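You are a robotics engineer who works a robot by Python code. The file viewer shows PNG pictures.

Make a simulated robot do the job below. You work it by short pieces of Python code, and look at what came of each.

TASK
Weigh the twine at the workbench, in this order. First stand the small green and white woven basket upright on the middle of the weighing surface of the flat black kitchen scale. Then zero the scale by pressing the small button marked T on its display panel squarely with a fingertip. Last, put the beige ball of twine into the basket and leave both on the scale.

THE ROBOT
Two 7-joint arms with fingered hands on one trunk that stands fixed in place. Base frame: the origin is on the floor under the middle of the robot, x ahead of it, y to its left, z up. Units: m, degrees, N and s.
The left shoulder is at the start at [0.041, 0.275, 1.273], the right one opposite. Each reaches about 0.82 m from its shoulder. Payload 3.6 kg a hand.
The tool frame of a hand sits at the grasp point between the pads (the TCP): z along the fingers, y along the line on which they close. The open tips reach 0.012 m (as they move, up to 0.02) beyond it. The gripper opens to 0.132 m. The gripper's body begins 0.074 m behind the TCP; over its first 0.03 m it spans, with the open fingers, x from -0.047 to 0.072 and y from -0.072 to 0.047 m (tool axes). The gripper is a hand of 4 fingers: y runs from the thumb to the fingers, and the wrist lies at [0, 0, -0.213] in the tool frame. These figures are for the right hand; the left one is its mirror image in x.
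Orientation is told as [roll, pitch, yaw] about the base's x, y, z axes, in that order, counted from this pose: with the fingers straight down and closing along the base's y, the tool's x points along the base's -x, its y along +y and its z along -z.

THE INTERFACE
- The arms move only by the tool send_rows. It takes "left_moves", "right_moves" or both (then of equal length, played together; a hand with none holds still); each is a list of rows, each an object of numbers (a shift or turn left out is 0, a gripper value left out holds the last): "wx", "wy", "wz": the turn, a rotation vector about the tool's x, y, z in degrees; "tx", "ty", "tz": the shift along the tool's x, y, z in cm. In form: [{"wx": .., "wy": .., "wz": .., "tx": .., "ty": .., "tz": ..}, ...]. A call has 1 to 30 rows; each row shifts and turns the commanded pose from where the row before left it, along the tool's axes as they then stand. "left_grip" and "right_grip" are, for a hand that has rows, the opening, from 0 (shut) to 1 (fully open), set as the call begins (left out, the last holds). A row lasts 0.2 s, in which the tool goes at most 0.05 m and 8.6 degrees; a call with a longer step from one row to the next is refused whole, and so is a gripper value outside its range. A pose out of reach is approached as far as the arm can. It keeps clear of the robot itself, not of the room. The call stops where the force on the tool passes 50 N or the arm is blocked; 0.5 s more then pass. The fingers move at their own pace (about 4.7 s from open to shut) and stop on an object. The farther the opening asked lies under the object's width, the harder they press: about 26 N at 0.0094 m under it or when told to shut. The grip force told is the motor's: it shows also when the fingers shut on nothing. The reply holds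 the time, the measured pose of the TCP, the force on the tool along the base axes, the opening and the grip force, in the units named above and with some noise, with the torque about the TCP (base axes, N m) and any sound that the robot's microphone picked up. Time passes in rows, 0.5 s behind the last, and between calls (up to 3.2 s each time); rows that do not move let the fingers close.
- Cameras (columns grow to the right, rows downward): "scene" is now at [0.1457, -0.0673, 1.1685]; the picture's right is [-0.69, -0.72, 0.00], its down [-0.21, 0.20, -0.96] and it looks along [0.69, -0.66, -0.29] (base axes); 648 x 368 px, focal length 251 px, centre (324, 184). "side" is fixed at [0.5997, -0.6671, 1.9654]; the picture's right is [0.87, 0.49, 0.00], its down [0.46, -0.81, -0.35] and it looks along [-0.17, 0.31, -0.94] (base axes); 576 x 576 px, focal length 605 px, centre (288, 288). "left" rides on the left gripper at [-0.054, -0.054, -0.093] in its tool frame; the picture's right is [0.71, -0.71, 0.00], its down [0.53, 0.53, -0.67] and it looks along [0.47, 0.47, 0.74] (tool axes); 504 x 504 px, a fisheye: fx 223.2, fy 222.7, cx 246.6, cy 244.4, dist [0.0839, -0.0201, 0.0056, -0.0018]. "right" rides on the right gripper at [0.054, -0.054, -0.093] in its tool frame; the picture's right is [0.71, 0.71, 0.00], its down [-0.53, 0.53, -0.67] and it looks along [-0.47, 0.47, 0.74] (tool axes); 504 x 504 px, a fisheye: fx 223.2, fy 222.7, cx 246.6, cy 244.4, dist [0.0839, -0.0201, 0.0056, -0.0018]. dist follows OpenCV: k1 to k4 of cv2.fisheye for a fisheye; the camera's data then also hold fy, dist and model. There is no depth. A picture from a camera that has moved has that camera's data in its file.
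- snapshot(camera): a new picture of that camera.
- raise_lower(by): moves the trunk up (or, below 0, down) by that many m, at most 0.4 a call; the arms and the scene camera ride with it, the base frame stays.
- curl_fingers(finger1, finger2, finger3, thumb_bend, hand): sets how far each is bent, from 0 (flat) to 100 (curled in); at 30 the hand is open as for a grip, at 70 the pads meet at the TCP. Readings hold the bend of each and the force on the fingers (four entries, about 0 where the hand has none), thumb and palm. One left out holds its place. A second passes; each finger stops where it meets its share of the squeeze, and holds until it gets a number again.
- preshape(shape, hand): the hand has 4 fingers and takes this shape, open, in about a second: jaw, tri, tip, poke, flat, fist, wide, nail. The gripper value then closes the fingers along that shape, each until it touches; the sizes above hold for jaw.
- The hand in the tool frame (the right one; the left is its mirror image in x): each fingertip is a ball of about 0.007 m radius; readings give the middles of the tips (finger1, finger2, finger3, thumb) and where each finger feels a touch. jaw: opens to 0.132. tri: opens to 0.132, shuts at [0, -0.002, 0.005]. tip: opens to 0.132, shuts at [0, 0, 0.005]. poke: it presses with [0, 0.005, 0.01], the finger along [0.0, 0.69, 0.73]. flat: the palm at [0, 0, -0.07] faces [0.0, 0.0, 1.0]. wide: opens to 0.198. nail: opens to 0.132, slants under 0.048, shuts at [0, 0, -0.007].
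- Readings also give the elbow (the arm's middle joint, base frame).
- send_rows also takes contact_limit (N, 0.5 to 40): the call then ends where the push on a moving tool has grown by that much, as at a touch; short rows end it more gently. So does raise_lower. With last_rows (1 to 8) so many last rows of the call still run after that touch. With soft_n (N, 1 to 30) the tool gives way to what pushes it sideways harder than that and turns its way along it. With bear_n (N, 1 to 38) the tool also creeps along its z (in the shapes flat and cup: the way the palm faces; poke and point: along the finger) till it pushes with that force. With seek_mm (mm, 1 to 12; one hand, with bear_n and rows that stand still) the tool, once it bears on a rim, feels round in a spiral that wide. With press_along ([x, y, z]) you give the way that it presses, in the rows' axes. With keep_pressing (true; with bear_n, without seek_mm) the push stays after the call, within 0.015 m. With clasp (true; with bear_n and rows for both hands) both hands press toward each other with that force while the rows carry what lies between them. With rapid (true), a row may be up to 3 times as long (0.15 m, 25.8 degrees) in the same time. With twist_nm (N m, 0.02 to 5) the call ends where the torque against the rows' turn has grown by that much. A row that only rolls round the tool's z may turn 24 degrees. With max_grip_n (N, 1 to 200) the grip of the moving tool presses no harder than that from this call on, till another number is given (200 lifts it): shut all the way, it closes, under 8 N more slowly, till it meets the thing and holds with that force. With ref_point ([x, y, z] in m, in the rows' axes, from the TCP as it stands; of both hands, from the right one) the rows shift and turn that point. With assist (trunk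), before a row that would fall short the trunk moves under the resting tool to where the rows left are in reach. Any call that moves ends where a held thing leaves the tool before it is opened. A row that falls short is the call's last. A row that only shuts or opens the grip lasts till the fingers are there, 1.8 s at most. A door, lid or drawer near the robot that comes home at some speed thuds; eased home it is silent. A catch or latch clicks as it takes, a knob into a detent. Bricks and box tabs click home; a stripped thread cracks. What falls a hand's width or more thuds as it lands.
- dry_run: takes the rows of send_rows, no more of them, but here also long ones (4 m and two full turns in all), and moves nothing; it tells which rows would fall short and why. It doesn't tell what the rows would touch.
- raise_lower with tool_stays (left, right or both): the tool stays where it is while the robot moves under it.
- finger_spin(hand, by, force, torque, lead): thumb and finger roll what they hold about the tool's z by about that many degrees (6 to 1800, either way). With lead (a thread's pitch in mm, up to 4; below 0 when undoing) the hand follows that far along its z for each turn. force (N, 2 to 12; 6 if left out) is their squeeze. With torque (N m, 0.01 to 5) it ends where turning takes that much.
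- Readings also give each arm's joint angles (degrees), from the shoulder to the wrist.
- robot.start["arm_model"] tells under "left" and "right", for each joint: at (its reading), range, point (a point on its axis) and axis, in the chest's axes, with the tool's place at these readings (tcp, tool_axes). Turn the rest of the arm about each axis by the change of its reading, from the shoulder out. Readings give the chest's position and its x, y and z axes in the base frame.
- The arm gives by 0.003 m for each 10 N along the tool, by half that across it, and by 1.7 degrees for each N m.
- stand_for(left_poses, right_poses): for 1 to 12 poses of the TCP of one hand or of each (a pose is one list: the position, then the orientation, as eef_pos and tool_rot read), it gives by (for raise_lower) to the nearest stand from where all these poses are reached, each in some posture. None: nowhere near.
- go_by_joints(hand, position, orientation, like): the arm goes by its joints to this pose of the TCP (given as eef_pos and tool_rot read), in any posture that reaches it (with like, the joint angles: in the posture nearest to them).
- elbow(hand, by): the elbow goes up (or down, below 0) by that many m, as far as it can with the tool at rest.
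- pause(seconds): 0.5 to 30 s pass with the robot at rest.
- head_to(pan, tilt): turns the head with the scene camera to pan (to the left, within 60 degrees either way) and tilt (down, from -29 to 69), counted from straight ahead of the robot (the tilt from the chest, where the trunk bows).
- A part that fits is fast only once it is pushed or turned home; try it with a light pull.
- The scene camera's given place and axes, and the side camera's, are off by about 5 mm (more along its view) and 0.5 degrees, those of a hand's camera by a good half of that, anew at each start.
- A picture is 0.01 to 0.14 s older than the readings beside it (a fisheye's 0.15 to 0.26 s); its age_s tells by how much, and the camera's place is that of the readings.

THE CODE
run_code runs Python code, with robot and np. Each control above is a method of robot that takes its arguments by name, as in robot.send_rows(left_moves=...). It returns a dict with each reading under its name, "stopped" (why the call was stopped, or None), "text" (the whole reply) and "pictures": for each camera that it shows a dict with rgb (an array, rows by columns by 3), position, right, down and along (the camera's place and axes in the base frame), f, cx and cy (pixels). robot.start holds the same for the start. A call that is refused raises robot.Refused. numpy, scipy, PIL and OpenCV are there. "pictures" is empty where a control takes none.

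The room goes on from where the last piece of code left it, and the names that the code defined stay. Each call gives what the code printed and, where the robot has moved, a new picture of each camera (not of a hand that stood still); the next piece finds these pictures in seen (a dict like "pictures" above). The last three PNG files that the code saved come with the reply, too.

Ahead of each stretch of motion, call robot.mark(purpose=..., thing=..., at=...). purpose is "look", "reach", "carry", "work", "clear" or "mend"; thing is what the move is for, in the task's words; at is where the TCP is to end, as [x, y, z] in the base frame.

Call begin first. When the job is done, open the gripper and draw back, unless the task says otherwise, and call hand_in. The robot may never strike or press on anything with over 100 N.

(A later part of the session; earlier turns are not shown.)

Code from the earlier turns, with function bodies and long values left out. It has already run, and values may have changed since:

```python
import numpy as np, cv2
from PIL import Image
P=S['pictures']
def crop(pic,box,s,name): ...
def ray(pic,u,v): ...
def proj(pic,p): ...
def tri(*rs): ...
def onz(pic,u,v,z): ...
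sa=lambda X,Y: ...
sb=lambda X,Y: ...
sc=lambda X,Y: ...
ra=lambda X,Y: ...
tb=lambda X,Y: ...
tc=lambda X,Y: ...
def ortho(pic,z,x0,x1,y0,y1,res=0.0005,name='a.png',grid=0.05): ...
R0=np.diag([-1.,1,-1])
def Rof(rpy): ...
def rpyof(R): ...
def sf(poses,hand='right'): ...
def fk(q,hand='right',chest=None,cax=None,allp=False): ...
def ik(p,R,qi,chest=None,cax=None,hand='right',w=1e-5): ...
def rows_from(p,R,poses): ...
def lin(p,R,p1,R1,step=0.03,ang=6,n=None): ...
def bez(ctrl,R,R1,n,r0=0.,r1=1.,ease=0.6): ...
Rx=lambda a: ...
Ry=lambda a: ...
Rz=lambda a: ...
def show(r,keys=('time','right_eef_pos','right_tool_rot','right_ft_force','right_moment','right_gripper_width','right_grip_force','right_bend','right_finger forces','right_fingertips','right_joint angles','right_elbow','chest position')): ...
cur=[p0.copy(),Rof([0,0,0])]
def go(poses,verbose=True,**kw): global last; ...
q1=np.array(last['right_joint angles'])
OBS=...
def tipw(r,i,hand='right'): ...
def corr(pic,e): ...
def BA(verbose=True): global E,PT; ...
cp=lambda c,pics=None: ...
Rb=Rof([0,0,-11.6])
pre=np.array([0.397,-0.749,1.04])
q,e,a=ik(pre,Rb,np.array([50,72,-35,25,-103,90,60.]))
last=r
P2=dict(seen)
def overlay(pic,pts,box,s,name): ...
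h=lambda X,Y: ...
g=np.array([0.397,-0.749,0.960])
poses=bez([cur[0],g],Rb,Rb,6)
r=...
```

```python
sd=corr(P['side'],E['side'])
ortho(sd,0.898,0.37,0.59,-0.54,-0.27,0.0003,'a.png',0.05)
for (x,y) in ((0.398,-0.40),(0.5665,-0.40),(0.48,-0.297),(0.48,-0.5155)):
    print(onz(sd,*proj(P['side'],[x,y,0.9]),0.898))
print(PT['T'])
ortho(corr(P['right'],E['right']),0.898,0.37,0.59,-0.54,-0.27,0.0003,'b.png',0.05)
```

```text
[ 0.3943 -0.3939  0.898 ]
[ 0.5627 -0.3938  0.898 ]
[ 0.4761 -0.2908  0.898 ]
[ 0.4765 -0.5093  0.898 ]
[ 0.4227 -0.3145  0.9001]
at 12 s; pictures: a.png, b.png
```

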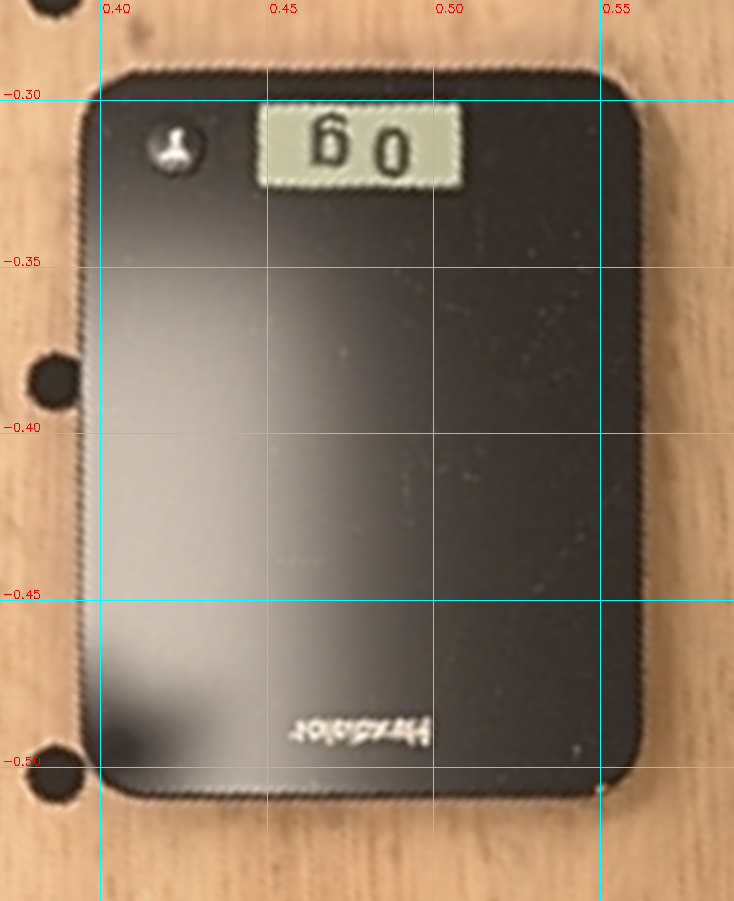

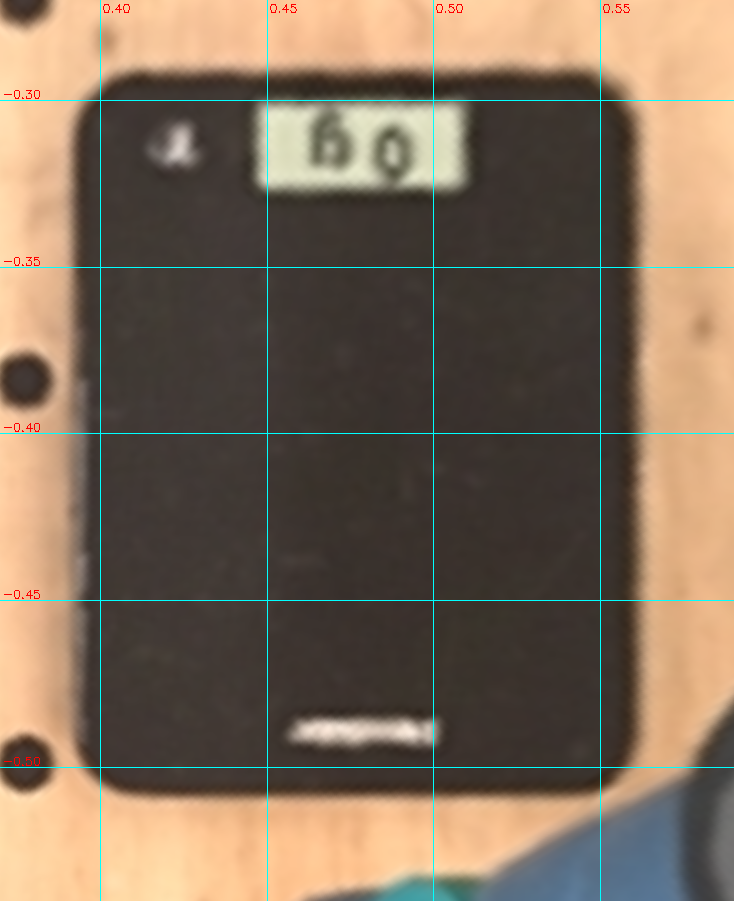

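```python
Rd=Rof([0,0,0]);ab=np.array([0.478,-0.419,0.990])
poses=bez([cur[0],[0.397,-0.749,1.03],[0.42,-0.68,1.03],[0.478,-0.47,1.03],[0.478,-0.419,1.04],ab],Rb,Rd,17,0.15,0.85,ease=0.85)
print(np.array([p for p,_ in poses]))
print(robot.dry_run(right_moves=rows_from(*cur,poses))['text'])
robot.mark(purpose='carry',thing='green and white woven basket',at=[0.478,-0.419,0.979])
r=go(poses)
```

```text
[[ 0.3971 -0.7487  0.9667]
 [ 0.3979 -0.7462  0.9793]
 [ 0.4008 -0.737   0.9944]
 [ 0.4062 -0.7191  1.0068]
 [ 0.4131 -0.6953  1.0151]
 [ 0.4209 -0.6679  1.0207]
 [ 0.429  -0.6381  1.0244]
 [ 0.4373 -0.607   1.0268]
 [ 0.4454 -0.5754  1.0282]
 [ 0.4532 -0.5441  1.0288]
 [ 0.4603 -0.5139  1.0285]
 [ 0.4665 -0.4856  1.0272]
 [ 0.4717 -0.4601  1.0243]
 [ 0.4756 -0.4386  1.0187]
 [ 0.4776 -0.4241  1.0085]
 [ 0.478  -0.4194  0.9967]
 [ 0.478  -0.419   0.99  ]]
every row is in reach
right fingertips at the last pose, as now bent (base frame): [[0.401, -0.419, 0.988], [0.478, -0.343, 0.988], [0.555, -0.419, 0.988], [0.478, -0.497, 0.988]]
stopped: None
time: 16.0
right_eef_pos: [0.4782, -0.4202, 0.9906]
right_tool_rot: [0.1, 0.1, -0.1]
right_ft_force: [-0.3, 1.2, -0.1]
right_moment: [-0.01, 0.04, -0.01]
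right_gripper_width: 0.1445
right_grip_force: 12.3
right_shape: wide
right_bend: [26.0, 27.0, 26.0, 23.0]
right_finger forces: [11.3, 11.2, 11.8, 0.0, 11.4, 0.1]
right_fingertips: [[0.0782, -0.0004, 0.0026], [0.0001, 0.0764, 0.0018], [-0.0777, -0.0001, 0.0024], [0.0008, -0.0778, 0.0014]]
right_touch: [[0.0723, 0.0003, -0.0061], [0.0, 0.0709, -0.0074], [-0.0721, 0.0, -0.0073], [-0.0006, -0.0733, -0.0061]]
right_joint angles: [45.2, 64.6, -37.9, 90.3, -104.1, 95.9, 118.5]
right_elbow: [0.2095, -0.531, 1.1828]
right joints allow a turn about the tool's z of: [60.0, -290.0]
trunk travel left (down, up): [-0.524, 0.151]
chest position: [0.003, 0.0, 1.2486]
at 16 s; pictures: scene, right, side
```

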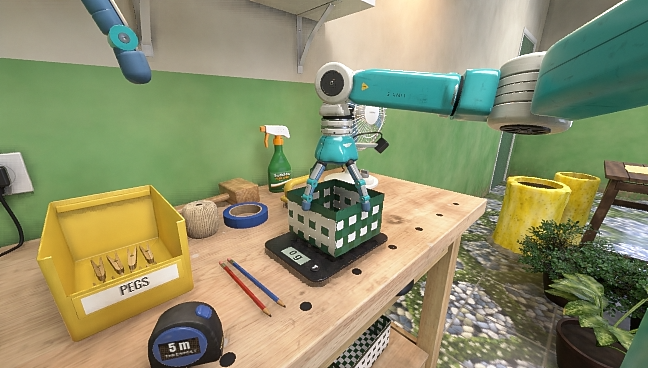

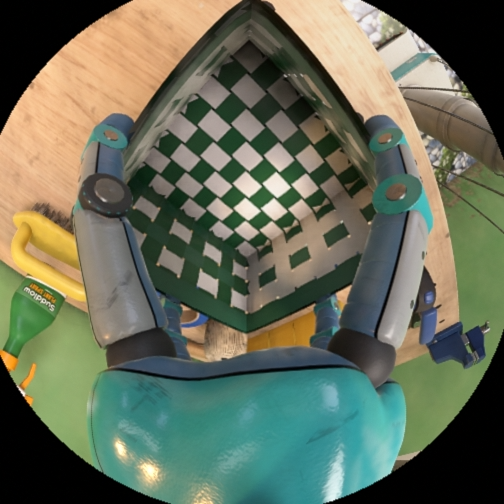

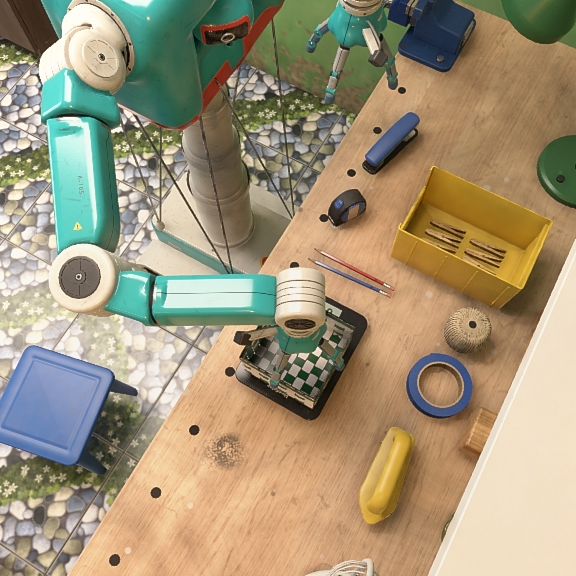

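```python
zs=[0.9865,0.9835,0.9815,0.980,0.979,0.978,0.977,0.976,0.975]
r=go([(np.array([0.478,-0.419,z]),Rd) for z in zs],contact_limit=3)
```

```text
stopped: stopped in row 8 (right hand): the force on the tool changed by as much as was asked; the commanded pose now lies on the row's line, as far along as the tool got
time: 18.0
right_eef_pos: [0.4773, -0.4188, 0.9793]
right_tool_rot: [0.0, 0.2, -0.1]
right_ft_force: [0.3, -0.9, 1.2]
right_moment: [-0.03, 0.1, 0.0]
right_gripper_width: 0.1445
right_grip_force: 12.4
right_shape: wide
right_bend: [26.0, 26.0, 26.0, 23.0]
right_finger forces: [11.6, 10.0, 11.7, 0.0, 11.3, 0.1]
right_fingertips: [[0.0782, -0.0004, 0.0026], [0.0001, 0.0764, 0.0018], [-0.0777, -0.0001, 0.0024], [0.0008, -0.0778, 0.0014]]
right_touch: [[0.0716, 0.0003, -0.0071], [-0.0001, 0.0715, -0.0073], [-0.0719, 0.0, -0.0067], [-0.0004, -0.0723, -0.007]]
right_joint angles: [44.5, 64.1, -38.5, 89.8, -104.8, 94.8, 118.3]
right_elbow: [0.2111, -0.5297, 1.1775]
right joints allow a turn about the tool's z of: [60.0, -290.0]
trunk travel left (down, up): [-0.524, 0.151]
chest position: [0.0029, 0.0002, 1.2486]
stopped in row 8 (right hand): the force on the tool changed by as much as was asked; the commanded pose now lies on the row's line, as far along as the tool got
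at 18 s; pictures: scene, right, side
```

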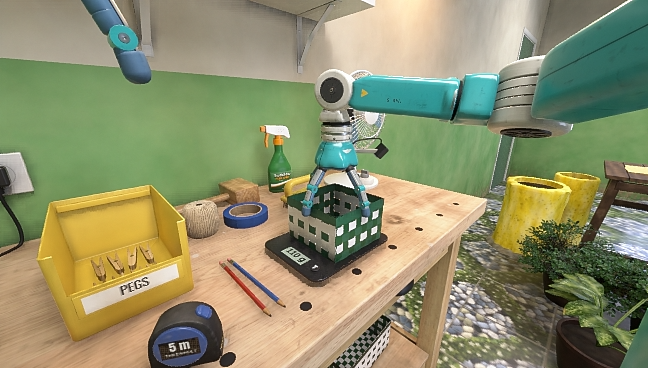

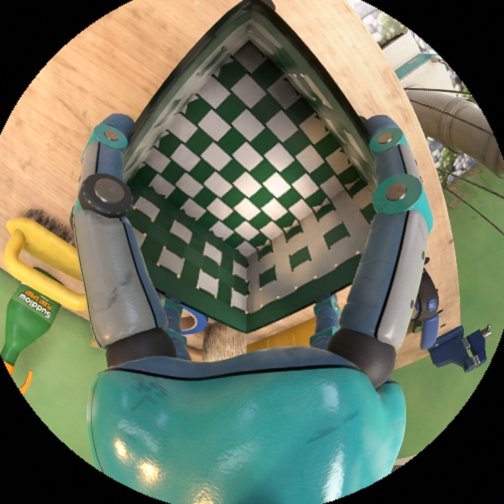

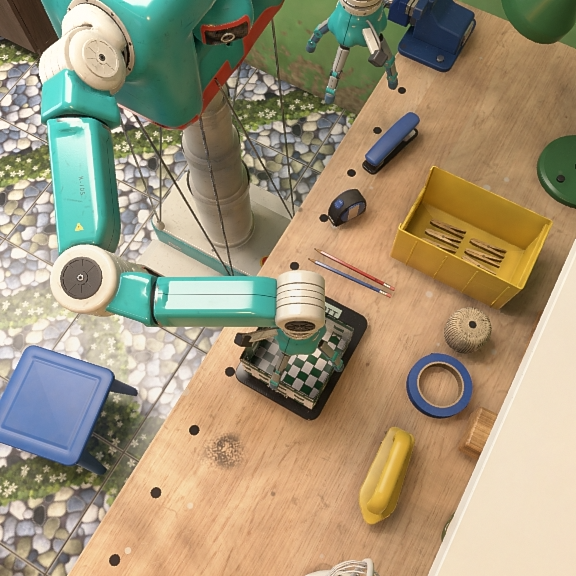

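```python
cur[0]=np.array([0.478,-0.419,0.979]);cur[1]=Rd
up=np.array([0.435,-0.335,1.03])
poses=[(cur[0].copy(),Rd)]*4+bez([cur[0],[0.478,-0.419,1.03],[0.475,-0.41,1.04],up],Rd,Rd,7)
robot.mark(purpose='clear',thing='green and white woven basket',at=up.tolist())
r=go(poses,right_grip=0.82)
robot.mark(purpose='reach',thing='button marked T on the scale',at=[0.423,-0.314,0.915])
r=robot.preshape(shape='poke',hand='right');show(r);last=r
```

```text
stopped: None
time: 21.5
right_eef_pos: [0.4347, -0.3347, 1.0295]
right_tool_rot: [0.0, 0.0, -0.1]
right_ft_force: [0.1, -1.1, -0.4]
right_moment: [-0.02, 0.0, -0.02]
right_gripper_width: 0.1618
right_grip_force: 0.0
right_shape: wide
right_bend: [15.0, 15.0, 15.0, 7.0]
right_finger forces: [0.0, 0.0, 0.0, 0.0, 0.0, 0.0]
right_fingertips: [[0.0874, -0.0007, -0.0055], [0.0001, 0.0874, -0.0042], [-0.0884, -0.0002, -0.0055], [0.0003, -0.0872, -0.0037]]
right_joint angles: [50.1, 65.2, -40.9, 108.1, -98.7, 100.1, 138.2]
right_elbow: [0.2218, -0.5247, 1.1949]
right joints allow a turn about the tool's z of: [30.0, -310.0]
trunk travel left (down, up): [-0.524, 0.151]
chest position: [0.0029, 0.0002, 1.2485]
stopped: None
time: 23.1
right_eef_pos: [0.435, -0.3348, 1.0296]
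right_tool_rot: [0.1, 0.1, -0.1]
right_ft_force: [-0.6, -0.4, 0.0]
right_moment: [0.01, -0.03, 0.02]
right_gripper_width: 0.0002
right_grip_force: 0.1
right_shape: poke
right_bend: [76.0, 77.0, 77.0, 87.0]
right_finger forces: [0.0, 0.1, 0.0, 0.0, 0.0, 0.1]
right_fingertips: [[0.0161, -0.0003, -0.0241], [-0.0004, 0.0163, -0.0252], [-0.017, 0.0002, -0.0233], [0.0003, 0.0042, 0.0037]]
right_joint angles: [50.1, 65.2, -40.8, 108.0, -98.6, 100.1, 138.1]
right_elbow: [0.2218, -0.5247, 1.1949]
trunk travel left (down, up): [-0.524, 0.151]
chest position: [0.003, 0.0001, 1.2485]
at 23 s; pictures: scene, right, side
```

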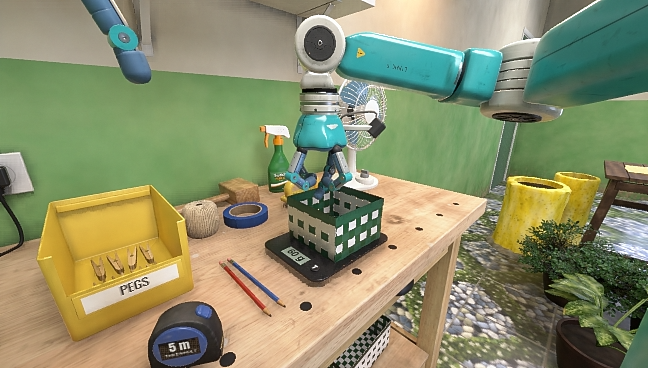

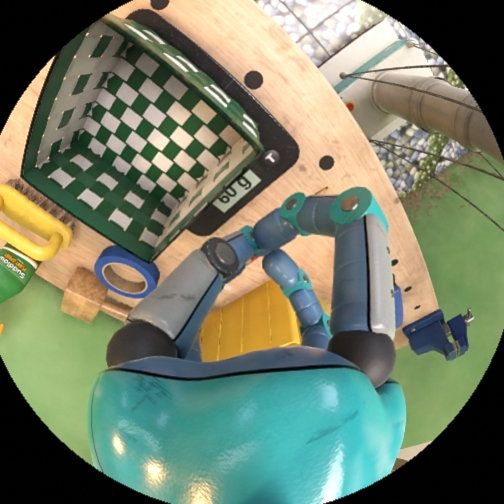

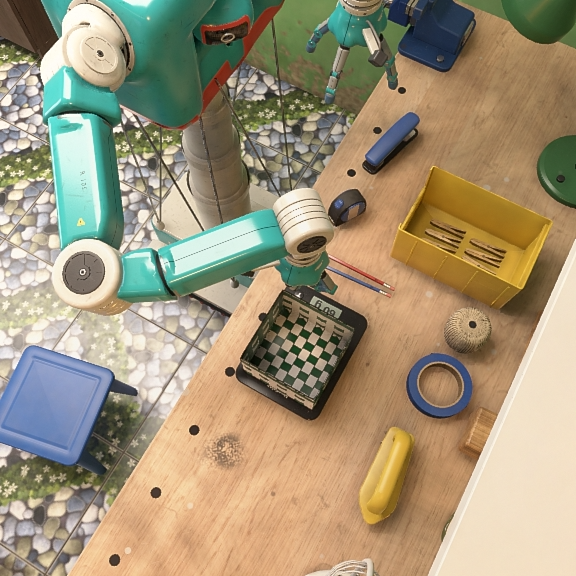

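```python
P3=dict(seen);r3=last
overlay(cp('right'),[PT[k] for k in PT if k[0]!='b'],(195,55,345,225),6,'a.png')
overlay(cp('scene'),[tipw(r3,i) for i in range(4)],(270,100,400,290),6,'b.png')
crop(P3['right'],(150,170,400,340),4,'c.png')
```

```text
at 23 s; pictures: a.png, b.png, c.png
```

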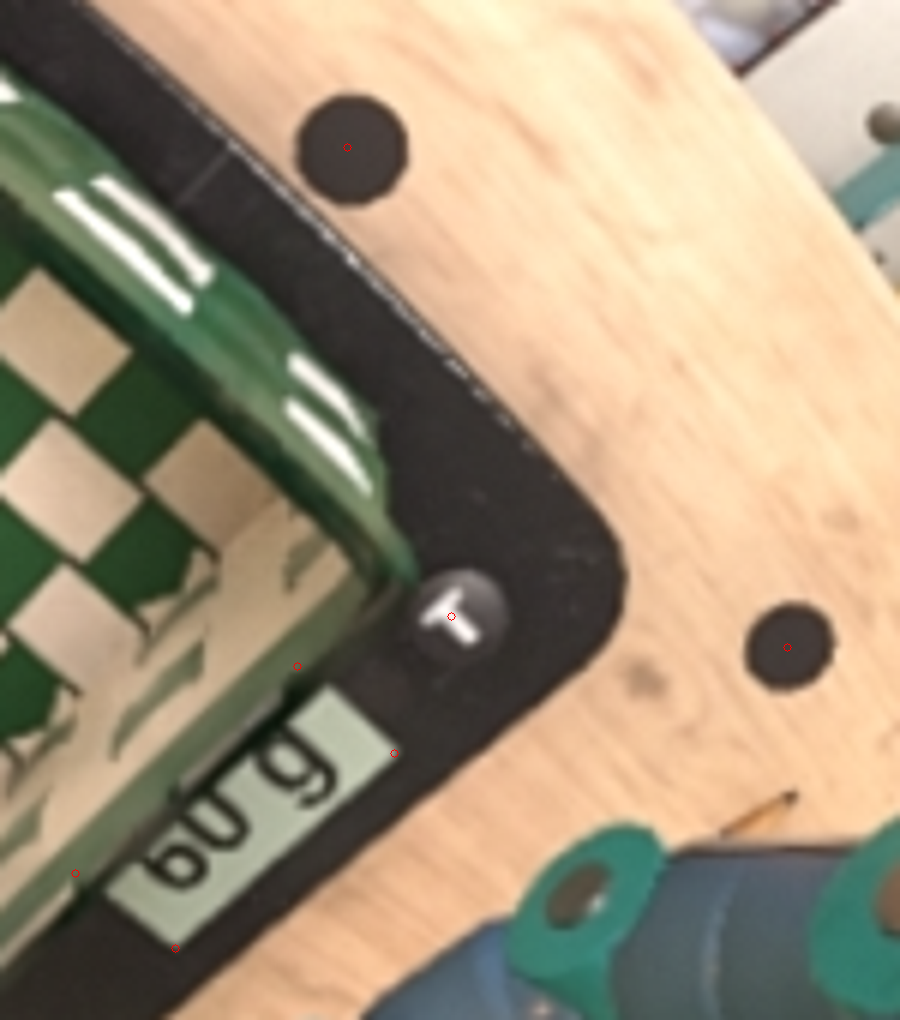

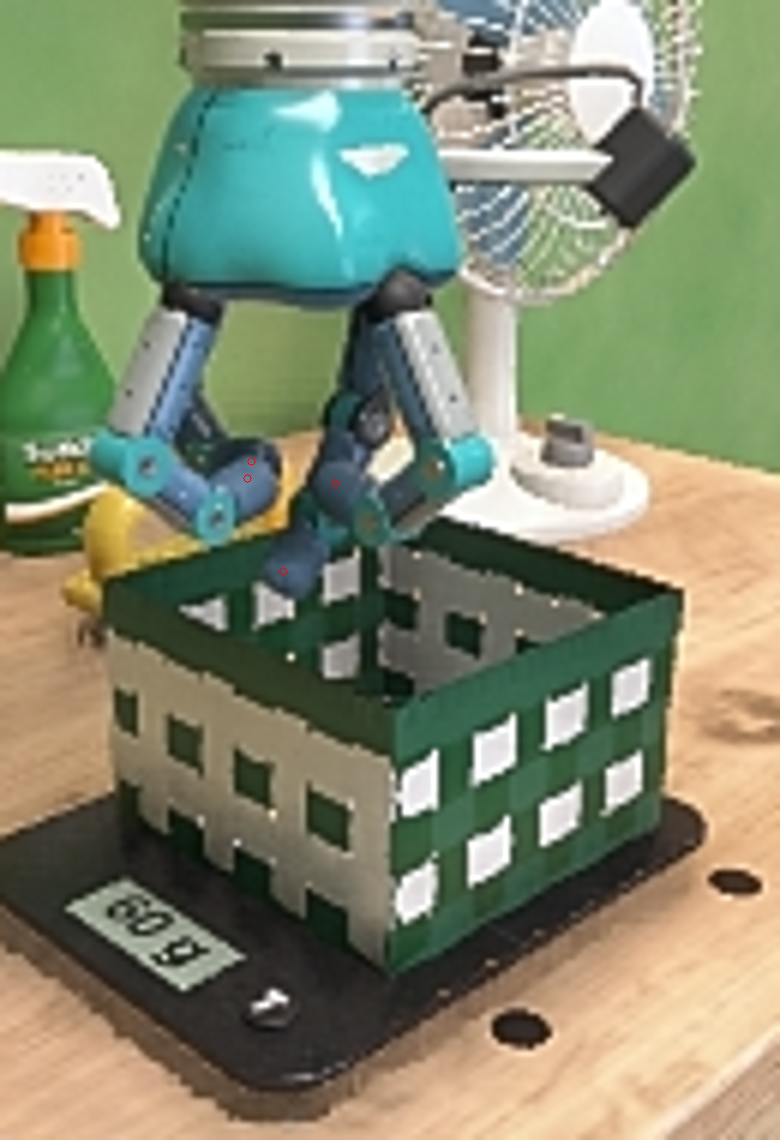

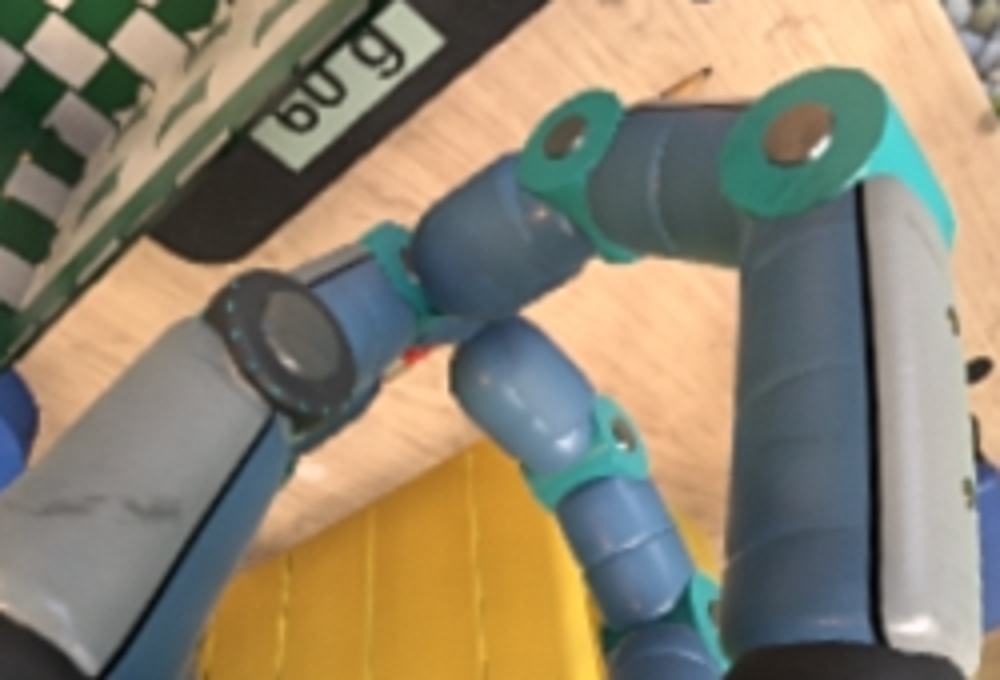

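```python
h=lambda X,Y:(195+X/6,55+Y/6)
for k,r in {'T':h(453,618),'hole1':h(789,646),'hole2':h(352,150),'dispA':h(399,752),'dispB':h(174,946)}.items(): OBS.append(('right',P3['right'],k,r,0.6))
OBS.append(('scene',P3['scene'],tipw(r3,3),(270+287/6,100+572/6),0.7))
BA(False);print(PT['T'],PT['dispA'],PT['dispB'])
sc3=cp('scene',P3);pt=np.array(r3['right_eef_pos']);Rt=Rof(r3['right_tool_rot'])
def onplane(pic,uv,n,d0):
    o,d=ray(pic,*uv);o=Rt.T@(o-pt);d=Rt.T@d;return o+d*(d0-o@n)/(d@n)
hb=lambda X,Y:(270+X/6,100+Y/6)
print('f2',onplane(sc3,hb(216,520),np.array([1,0,0]),0.008),onplane(sc3,hb(147,466),np.array([1,0,0]),0.009))
print('f1',onplane(sc3,hb(370,521),np.array([0,1,0]),0.008),onplane(sc3,hb(435,468),np.array([0,1,0]),0.009))
print('th',onplane(sc3,hb(374,415),np.array([1,0,0]),0.009))
print('rim',[onz(sc3,*hb(*p),0.987) for p in ((104,578),(392,710),(684,591))])
Tb=PT['T'].copy();tip=np.array([0.0003,0.0042,0.0037])
def chain(pts,r): return [(np.array(a)*(1-s)+np.array(b)*s,r) for a,b in zip(pts[:-1],pts[1:]) for s in np.linspace(0,1,6)]
sph=[]
for d in ([1,0],[0,1],[-1,0]):
    sph+=chain([[d[0]*a,d[1]*a,z] for a,z in ((.016,-.024),(.032,-.015))],0.008)+chain([[d[0]*a,d[1]*a,z] for a,z in ((.032,-.015),(.056,-.031),(.036,-.075))],0.009)
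th=chain([[0,-.01,-.01],[0,-.035,-.03],[0,-.036,-.075]],0.010)
def dbox(p,c,hs,rr=0):
    q=np.abs(p-c)-hs; a=np.linalg.norm(np.maximum(q[:2]+rr,0))+min(max(q[:2]+rr),0)-rr
    return np.hypot(max(a,0),max(q[2],0))+min(max(a,q[2]),0)
q3=np.array(r3['right_joint angles'])
for yaw in (0,15,30,45):
  for al in (25,30,35,40):
    R=Rz(yaw)@Rx(-al)@R0; p=Tb+[0,0,0.005]-R@tip
    db=min(dbox(p+R@c,np.array([.4775,-.419,.943]),np.array([.071,.071,.045]))-r for c,r in sph+th)
    ds=min(dbox(p+R@c,np.array([.478,-.400,.889]),np.array([.084,.109,.0095]),0.02)-r for c,r in sph)
    dz=min((p+R@c)[2]-r-0.88 for c,r in sph)
    q,e,a=ik(p,R,q3)
    print(yaw,al,round(db,4),round(ds,4),round(dz,4),q.round(0),round(e,4))
```

```text
[ 0.4229 -0.314   0.9   ] [ 0.4478 -0.3008  0.8982] [ 0.5075 -0.3012  0.8995]
f2 [ 0.008   0.0345 -0.0194] [ 0.009   0.0564 -0.0382]
f1 [ 0.037   0.008  -0.0202] [ 0.0594  0.009  -0.039 ]
th [ 0.009  -0.0215 -0.0376]
rim [array([ 0.5507, -0.3517,  0.987 ]), array([ 0.4089, -0.3477,  0.987 ]), array([ 0.4059, -0.4877,  0.987 ])]
0 25 0.0027 0.0065 0.0212 [  51.   49.  -63.  103. -126.  107.  150.] 0.0
0 30 0.0069 0.0047 0.0183 [  52.   46.  -66.  102. -128.  111.  151.] 0.0
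0 35 0.0112 0.0031 0.0147 [  55.   44.  -70.  100. -128.  113.  153.] 0.0
0 40 0.0157 0.0018 0.0093 [  60.   43.  -78.   98. -126.  113.  157.] 0.0
15 25 0.0035 0.0058 0.0212 [  50.   51.  -65.  109. -130.  103.  139.] 0.0
15 30 0.0076 0.0039 0.0183 [  52.   49.  -68.  108. -133.  107.  141.] 0.0
15 35 0.0118 0.0021 0.0147 [  53.   47.  -71.  107. -135.  110.  143.] 0.0
15 40 0.016 0.0008 0.0093 [  55.   45.  -75.  106. -137.  113.  145.] 0.0
30 25 0.0057 0.0046 0.0212 [  49.   55.  -66.  114. -134.   98.  127.] 0.0
30 30 0.0094 0.0024 0.0183 [  51.   53.  -69.  114. -138.  102.  130.] 0.0
30 35 0.0131 0.0003 0.0147 [  52.   51.  -73.  114. -142.  105.  132.] 0.0
30 40 0.0169 -0.0013 0.0093 [  53.   49.  -76.  114. -145.  108.  135.] 0.0
45 25 0.008 0.0038 0.0212 [  48.   58.  -67.  118. -137.   92.  114.] 0.0
45 30 0.0096 0.0013 0.0183 [  49.   57.  -70.  119. -143.   95.  118.] 0.0
45 35 0.0111 -0.001 0.0147 [  50.   56.  -74.  120. -148.   98.  121.] 0.0
45 40 0.0126 -0.0029 0.0093 [  51.   54.  -77.  121. -153.  101.  124.] 0.0
at 23 s; pictures: none, as the robot has not moved
```

```python
sph=[]
for d in ([1,0],[0,1],[-1,0]):
    sph+=chain([[d[0]*a,d[1]*a,z] for a,z in ((.016,-.024),(.035,-.019))],0.008)+chain([[d[0]*a,d[1]*a,z] for a,z in ((.035,-.019),(.058,-.038),(.036,-.078))],0.010)
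Rp=Rz(15)@Rx(-35)@R0;print('finger dir',Rp@[0,.69,.73],rpyof(Rp))
pc=Tb+[0,0,0.007]-Rp@tip   # TCP at first touch
pa=pc+[0,0,0.012]
poses=bez([cur[0],[0.425,-0.305,1.02],[pa[0],pa[1]+0.006,0.97],pa],cur[1],Rp,10,0,0.85)
q=q3.copy();lt=[tipw(r3,i,'left') for i in range(4)]
for p,R in poses:
    q,e,a=ik(p,R,q);pts=fk(q,allp=True)[2]
    db=min(dbox(p+R@c,np.array([.478,-.419,.943]),np.array([.072,.072,.045]))-r for c,r in sph+th)
    print(p,round(db,3),'wrist',pts[5],'elbow',pts[3],'toleft',round(min(np.linalg.norm(pts[5]-t) for t in lt),3),q.round(0))
print(robot.dry_run(right_moves=rows_from(*cur,poses+[(pc-[0,0,0.004],Rp)]))['text'])
```

```text
finger dir [-0.0379  0.1415 -0.9937] [-35.   0.  15.]
[ 0.4331 -0.3293  1.0274] 0.041 wrist [ 0.4308 -0.3142  1.2397] elbow [ 0.2311 -0.5194  1.1977] toleft 0.233 [  52.   63.  -44.  109. -102.  102.  139.]
[ 0.4304 -0.3221  1.0211] 0.037 wrist [ 0.4255 -0.2919  1.2318] elbow [ 0.2401 -0.5111  1.1947] toleft 0.209 [  53.   61.  -47.  111. -106.  104.  141.]
[ 0.428  -0.316   1.0106] 0.032 wrist [ 0.42   -0.2711  1.2186] elbow [ 0.2482 -0.5023  1.1895] toleft 0.185 [  54.   59.  -50.  112. -110.  106.  142.]
[ 0.4261 -0.3124  0.9971] 0.025 wrist [ 0.4146 -0.2531  1.2012] elbow [ 0.2547 -0.4937  1.1831] toleft 0.165 [  55.   57.  -53.  113. -114.  108.  143.]
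[ 0.4249 -0.311   0.9823] 0.02 wrist [ 0.4096 -0.2377  1.1815] elbow [ 0.2601 -0.4855  1.1761] toleft 0.148 [  55.   55.  -57.  113. -118.  109.  143.]
[ 0.4242 -0.3111  0.9673] 0.015 wrist [ 0.4046 -0.2242  1.1607] elbow [ 0.2647 -0.4775  1.1692] toleft 0.136 [  55.   53.  -61.  112. -122.  110.  144.]
[ 0.4238 -0.3119  0.9532] 0.011 wrist [ 0.3996 -0.2121  1.1398] elbow [ 0.27   -0.4696  1.1657] toleft 0.13 [  56.   52.  -65.  112. -126.  110.  144.]
[ 0.4236 -0.3132  0.9409] 0.011 wrist [ 0.3946 -0.2011  1.1196] elbow [ 0.274  -0.4612  1.1594] toleft 0.128 [  56.   50.  -69.  111. -130.  111.  144.]
[ 0.4236 -0.3143  0.931 ] 0.012 wrist [ 0.392  -0.1964  1.1054] elbow [ 0.2753 -0.4568  1.1544] toleft 0.132 [  56.   49.  -71.  110. -132.  111.  144.]
[ 0.4236 -0.3152  0.9245] 0.011 wrist [ 0.392  -0.1973  1.0989] elbow [ 0.2742 -0.4564  1.1514] toleft 0.137 [  55.   48.  -71.  109. -133.  111.  144.]
every row is in reach
right fingertips at the last pose, as now bent (base frame): [[0.404, -0.306, 0.928], [0.417, -0.288, 0.919], [0.437, -0.297, 0.928], [0.424, -0.314, 0.903]]
at 23 s; pictures: scene, side
```

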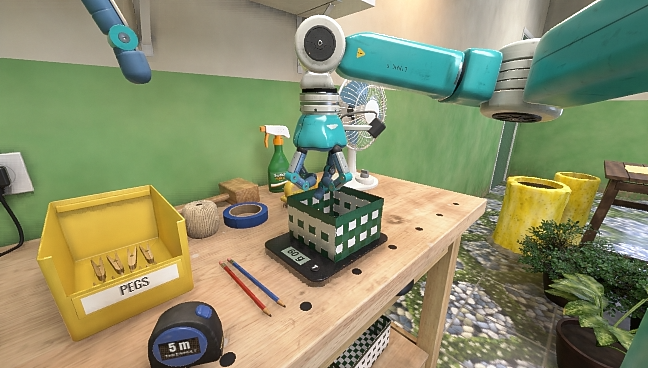

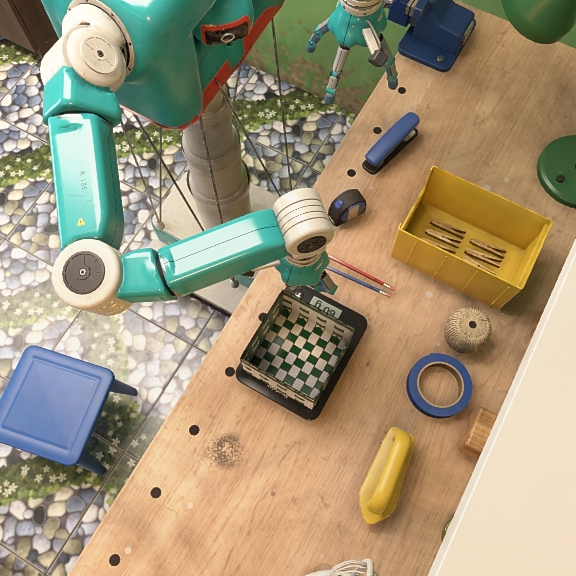

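```python
poses=bez([cur[0],[0.425,-0.302,1.02],[pa[0],pa[1]+0.010,0.97],pa],cur[1],Rp,11,0,0.8)
robot.mark(purpose='reach',thing='button marked T on the scale',at=pa.tolist())
r=go(poses)
print(tipw(r,3),Tb)
```

```text
stopped: None
time: 25.9
right_eef_pos: [0.4252, -0.3147, 0.9226]
right_tool_rot: [-34.9, 0.2, 15.3]
right_ft_force: [0.1, -0.1, 0.6]
right_moment: [-0.03, -0.01, 0.0]
right_gripper_width: 0.0002
right_grip_force: 0.2
right_shape: poke
right_bend: [77.0, 76.0, 77.0, 91.0]
right_finger forces: [0.0, 0.1, 0.1, 0.1, 0.1, 0.0]
right_fingertips: [[0.0206, 0.0003, -0.0271], [-0.0002, 0.0193, -0.0281], [-0.0196, 0.0, -0.0272], [-0.0012, 0.0004, 0.006]]
right_joint angles: [61.4, 49.9, -79.0, 109.4, -127.9, 106.2, 147.7]
right_elbow: [0.2837, -0.4533, 1.1771]
right joints allow a turn about the tool's z of: [30.0, -340.0]
trunk travel left (down, up): [-0.524, 0.151]
chest position: [0.003, 0.0001, 1.2489]
[ 0.4272 -0.3174  0.9174] [ 0.4229 -0.314   0.9   ]
at 26 s; pictures: scene, right, side
```

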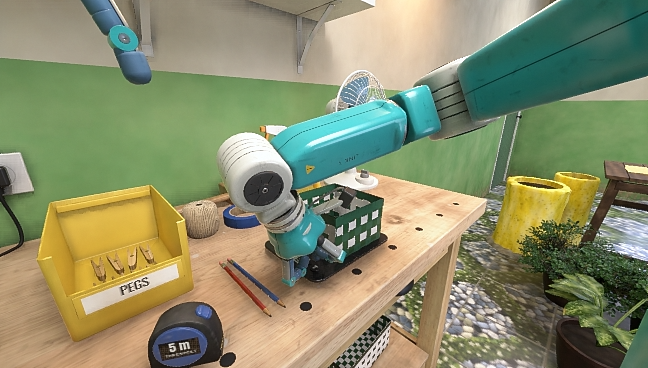

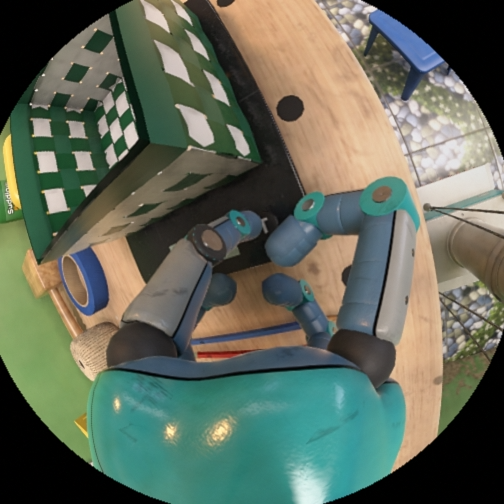

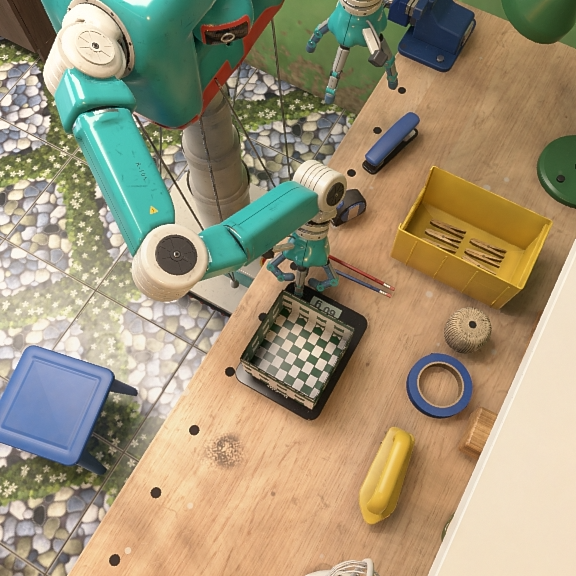

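```python
P4=dict(seen);r4=last
s=robot.snapshot(camera='right');print({k:s[k] for k in s if k in('right_eef_pos','right_fingertips','right_tool_rot','time')})
print(s['pictures']['right']['position'],P4['right']['position'])
overlay(cp('right',P4),[Tb,tipw(r4,3)],(200,180,310,280),9,'a.png')
overlay(cp('side',P4),[Tb,tipw(r4,3)],(260,250,350,330),10,'b.png')
overlay(cp('scene',P4),[Tb,tipw(r4,3)],(270,225,360,300),10,'c.png')
```

```text
{}
[ 0.3684 -0.3207  1.0319] [ 0.3684 -0.3207  1.0319]
at 26 s; pictures: a.png, b.png, c.png
```

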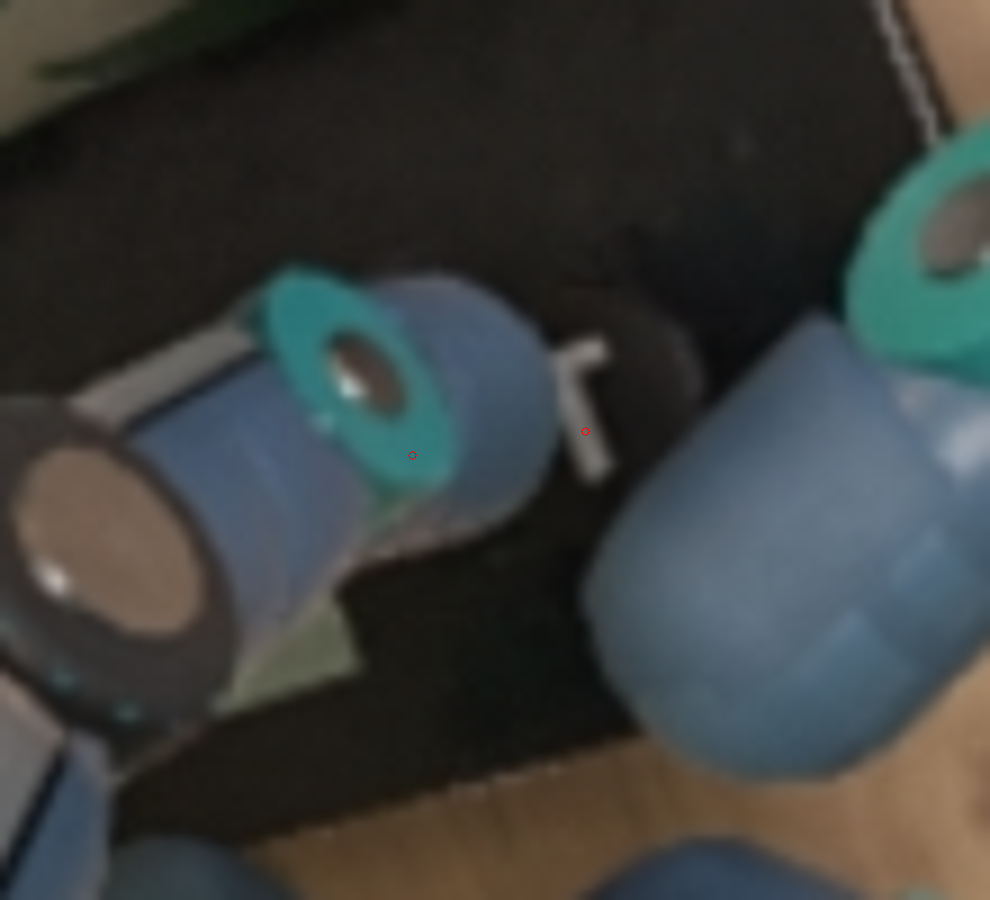

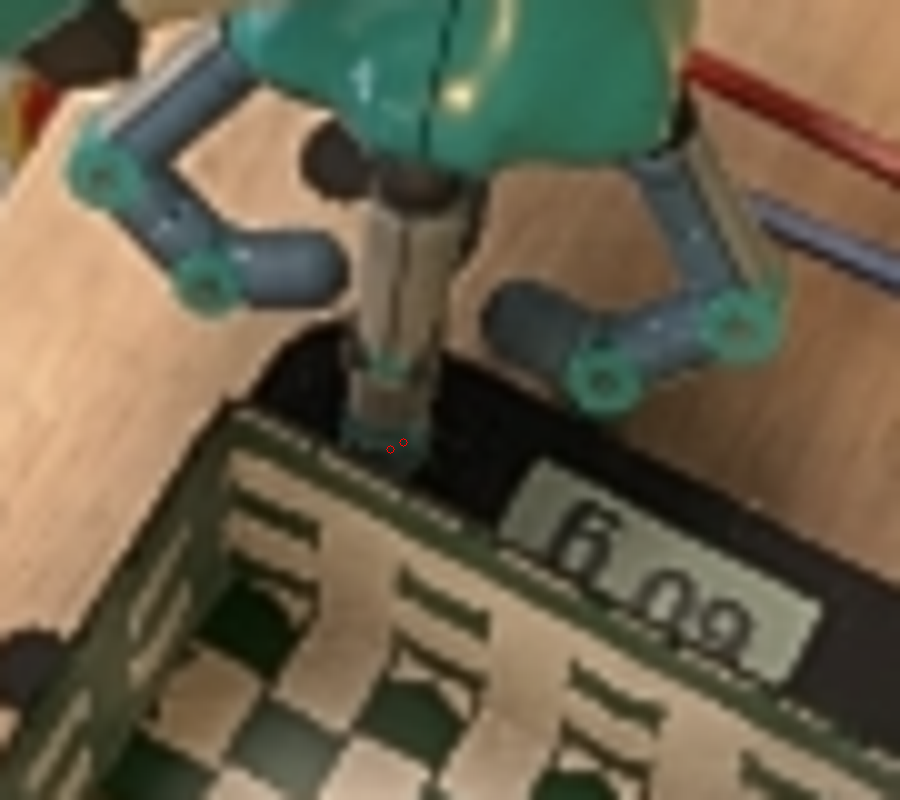

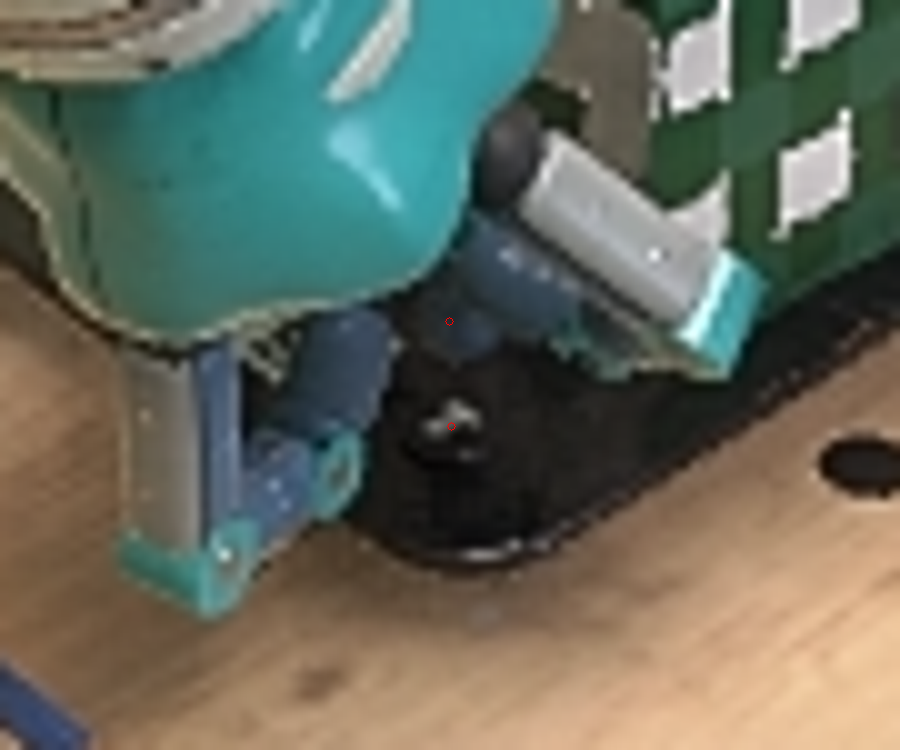

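```python
a=cp('right',P4);b=cp('scene',P4);c=cp('side',P4)
tp=tri(ray(a,200+435/9,180+400/9),ray(b,270+45.7,225+31.8));print(tp)
print(tri(ray(a,200+435/9,180+400/9),ray(b,270+45.7,225+31.8),ray(c,260+38.2,250+45.2)))
tt=tri(ray(a,200+582/9,180+410/9),ray(b,270+45.1,225+42.0));print(tt)
print(tt[0]-tp[0], Tb-tipw(r4,3), cur[0]-r4['right_eef_pos'])
```

```text
(array([ 0.4257, -0.3194,  0.9171]), [0.0012345050711062317, 0.0012345050711063891])
(array([ 0.4254, -0.3199,  0.917 ]), [0.0007724697525838029, 0.001761855542392817, 0.0011280317025253606])
(array([ 0.4232, -0.3151,  0.9002]), [0.0007352676384066888, 0.0007352676384068604])
[-0.0025  0.0043 -0.0169] [-0.0042  0.0034 -0.0174] [-0.0016 -0.0005  0.0019]
at 26 s; pictures: none, as the robot has not moved
```

```python
b0=cur[0]+[-0.0028,0.004,-0.003]
poses=[(b0,Rp)]+[(b0-[0,0,d],Rp) for d in (0.003,0.005,0.0065,0.008,0.009,0.010,0.011,0.012,0.013,0.014,0.015)]
e=poses[-1][0]
poses+=[(e+[0,0,0.006],Rp),(e+[0,0,0.016],Rp)]
robot.mark(purpose='work',thing='button marked T on the scale',at=(b0-[0,0,0.010]).tolist())
r=go(poses,contact_limit=5,last_rows=2)
print(tipw(r,3))
s=robot.snapshot(camera='side');crop(s['pictures']['side'],(260,250,370,350),8,'a.png')
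```

```text
stopped: None
time: 29.6
right_eef_pos: [0.4191, -0.3114, 0.9254]
right_tool_rot: [-34.9, 0.2, 15.3]
right_ft_force: [0.2, -0.3, -0.7]
right_moment: [0.03, -0.02, 0.05]
right_gripper_width: 0.0002
right_grip_force: 0.1
right_shape: poke
right_bend: [77.0, 76.0, 77.0, 90.0]
right_finger forces: [0.1, 0.0, 0.0, 0.0, 0.0, 0.0]
right_fingertips: [[0.0206, 0.0003, -0.0271], [-0.0002, 0.0193, -0.0281], [-0.0196, 0.0, -0.0272], [-0.0012, 0.0004, 0.006]]
right_joint angles: [61.3, 49.6, -78.7, 110.3, -127.7, 107.2, 148.5]
right_elbow: [0.2846, -0.4553, 1.177]
right joints allow a turn about the tool's z of: [30.0, -340.0]
a touch in row 11; it went on from row 13
trunk travel left (down, up): [-0.525, 0.151]
chest position: [0.0031, 0.0002, 1.2489]
heard: click
[ 0.4211 -0.3141  0.9202]
at 30 s; pictures: scene, right, side, a.png
```

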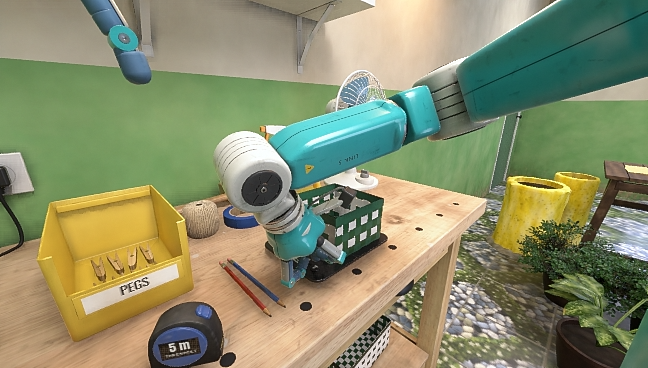

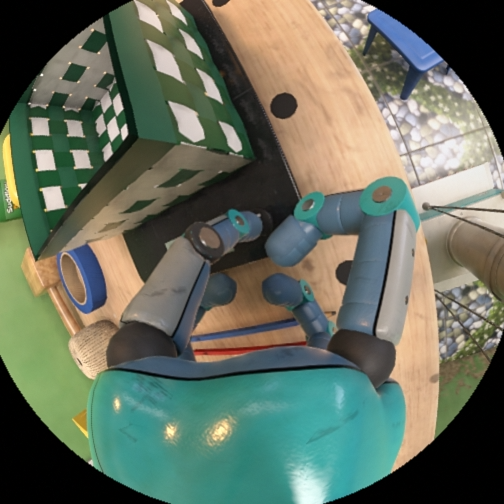

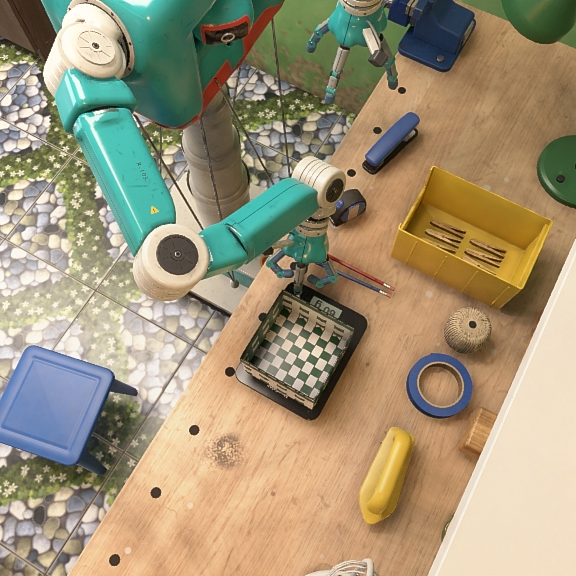

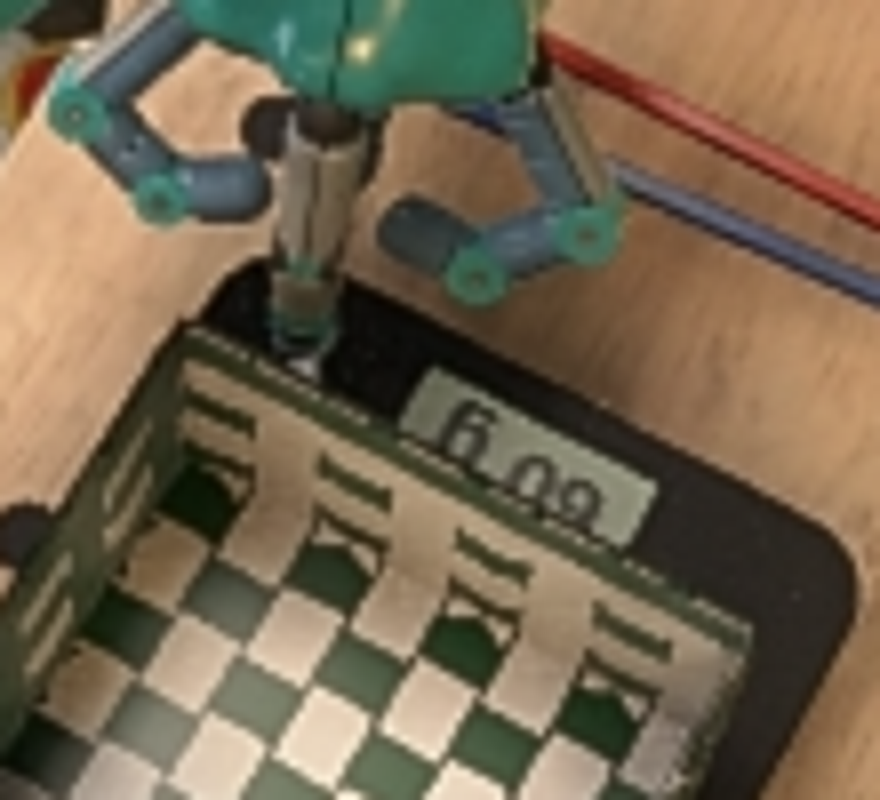

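```python
r=robot.pause(seconds=1.0);show(r);last=r
s=robot.snapshot(camera='side');crop(s['pictures']['side'],(260,250,370,350),8,'a.png')
```

```text
stopped: None
time: 30.6
right_eef_pos: [0.419, -0.3114, 0.9252]
right_tool_rot: [-34.9, 0.2, 15.2]
right_ft_force: [0.8, -0.1, -0.8]
right_mean force: [-0.08, -0.12, -0.07]
right_moment: [0.0, 0.0, -0.02]
right_gripper_width: 0.0002
right_grip_force: 0.1
right_shape: poke
right_bend: [77.0, 76.0, 77.0, 90.0]
right_finger forces: [0.1, 0.1, 0.0, 0.0, 0.1, 0.1]
right_fingertips: [[0.0206, 0.0003, -0.0271], [-0.0002, 0.0193, -0.0281], [-0.0196, 0.0, -0.0272], [-0.0005, -0.0003, 0.0055]]
right_joint angles: [61.3, 49.6, -78.7, 110.3, -127.7, 107.2, 148.5]
right_elbow: [0.2846, -0.4553, 1.177]
trunk travel left (down, up): [-0.525, 0.151]
chest position: [0.003, 0.0001, 1.2489]
at 31 s; pictures: scene, side, a.png
```

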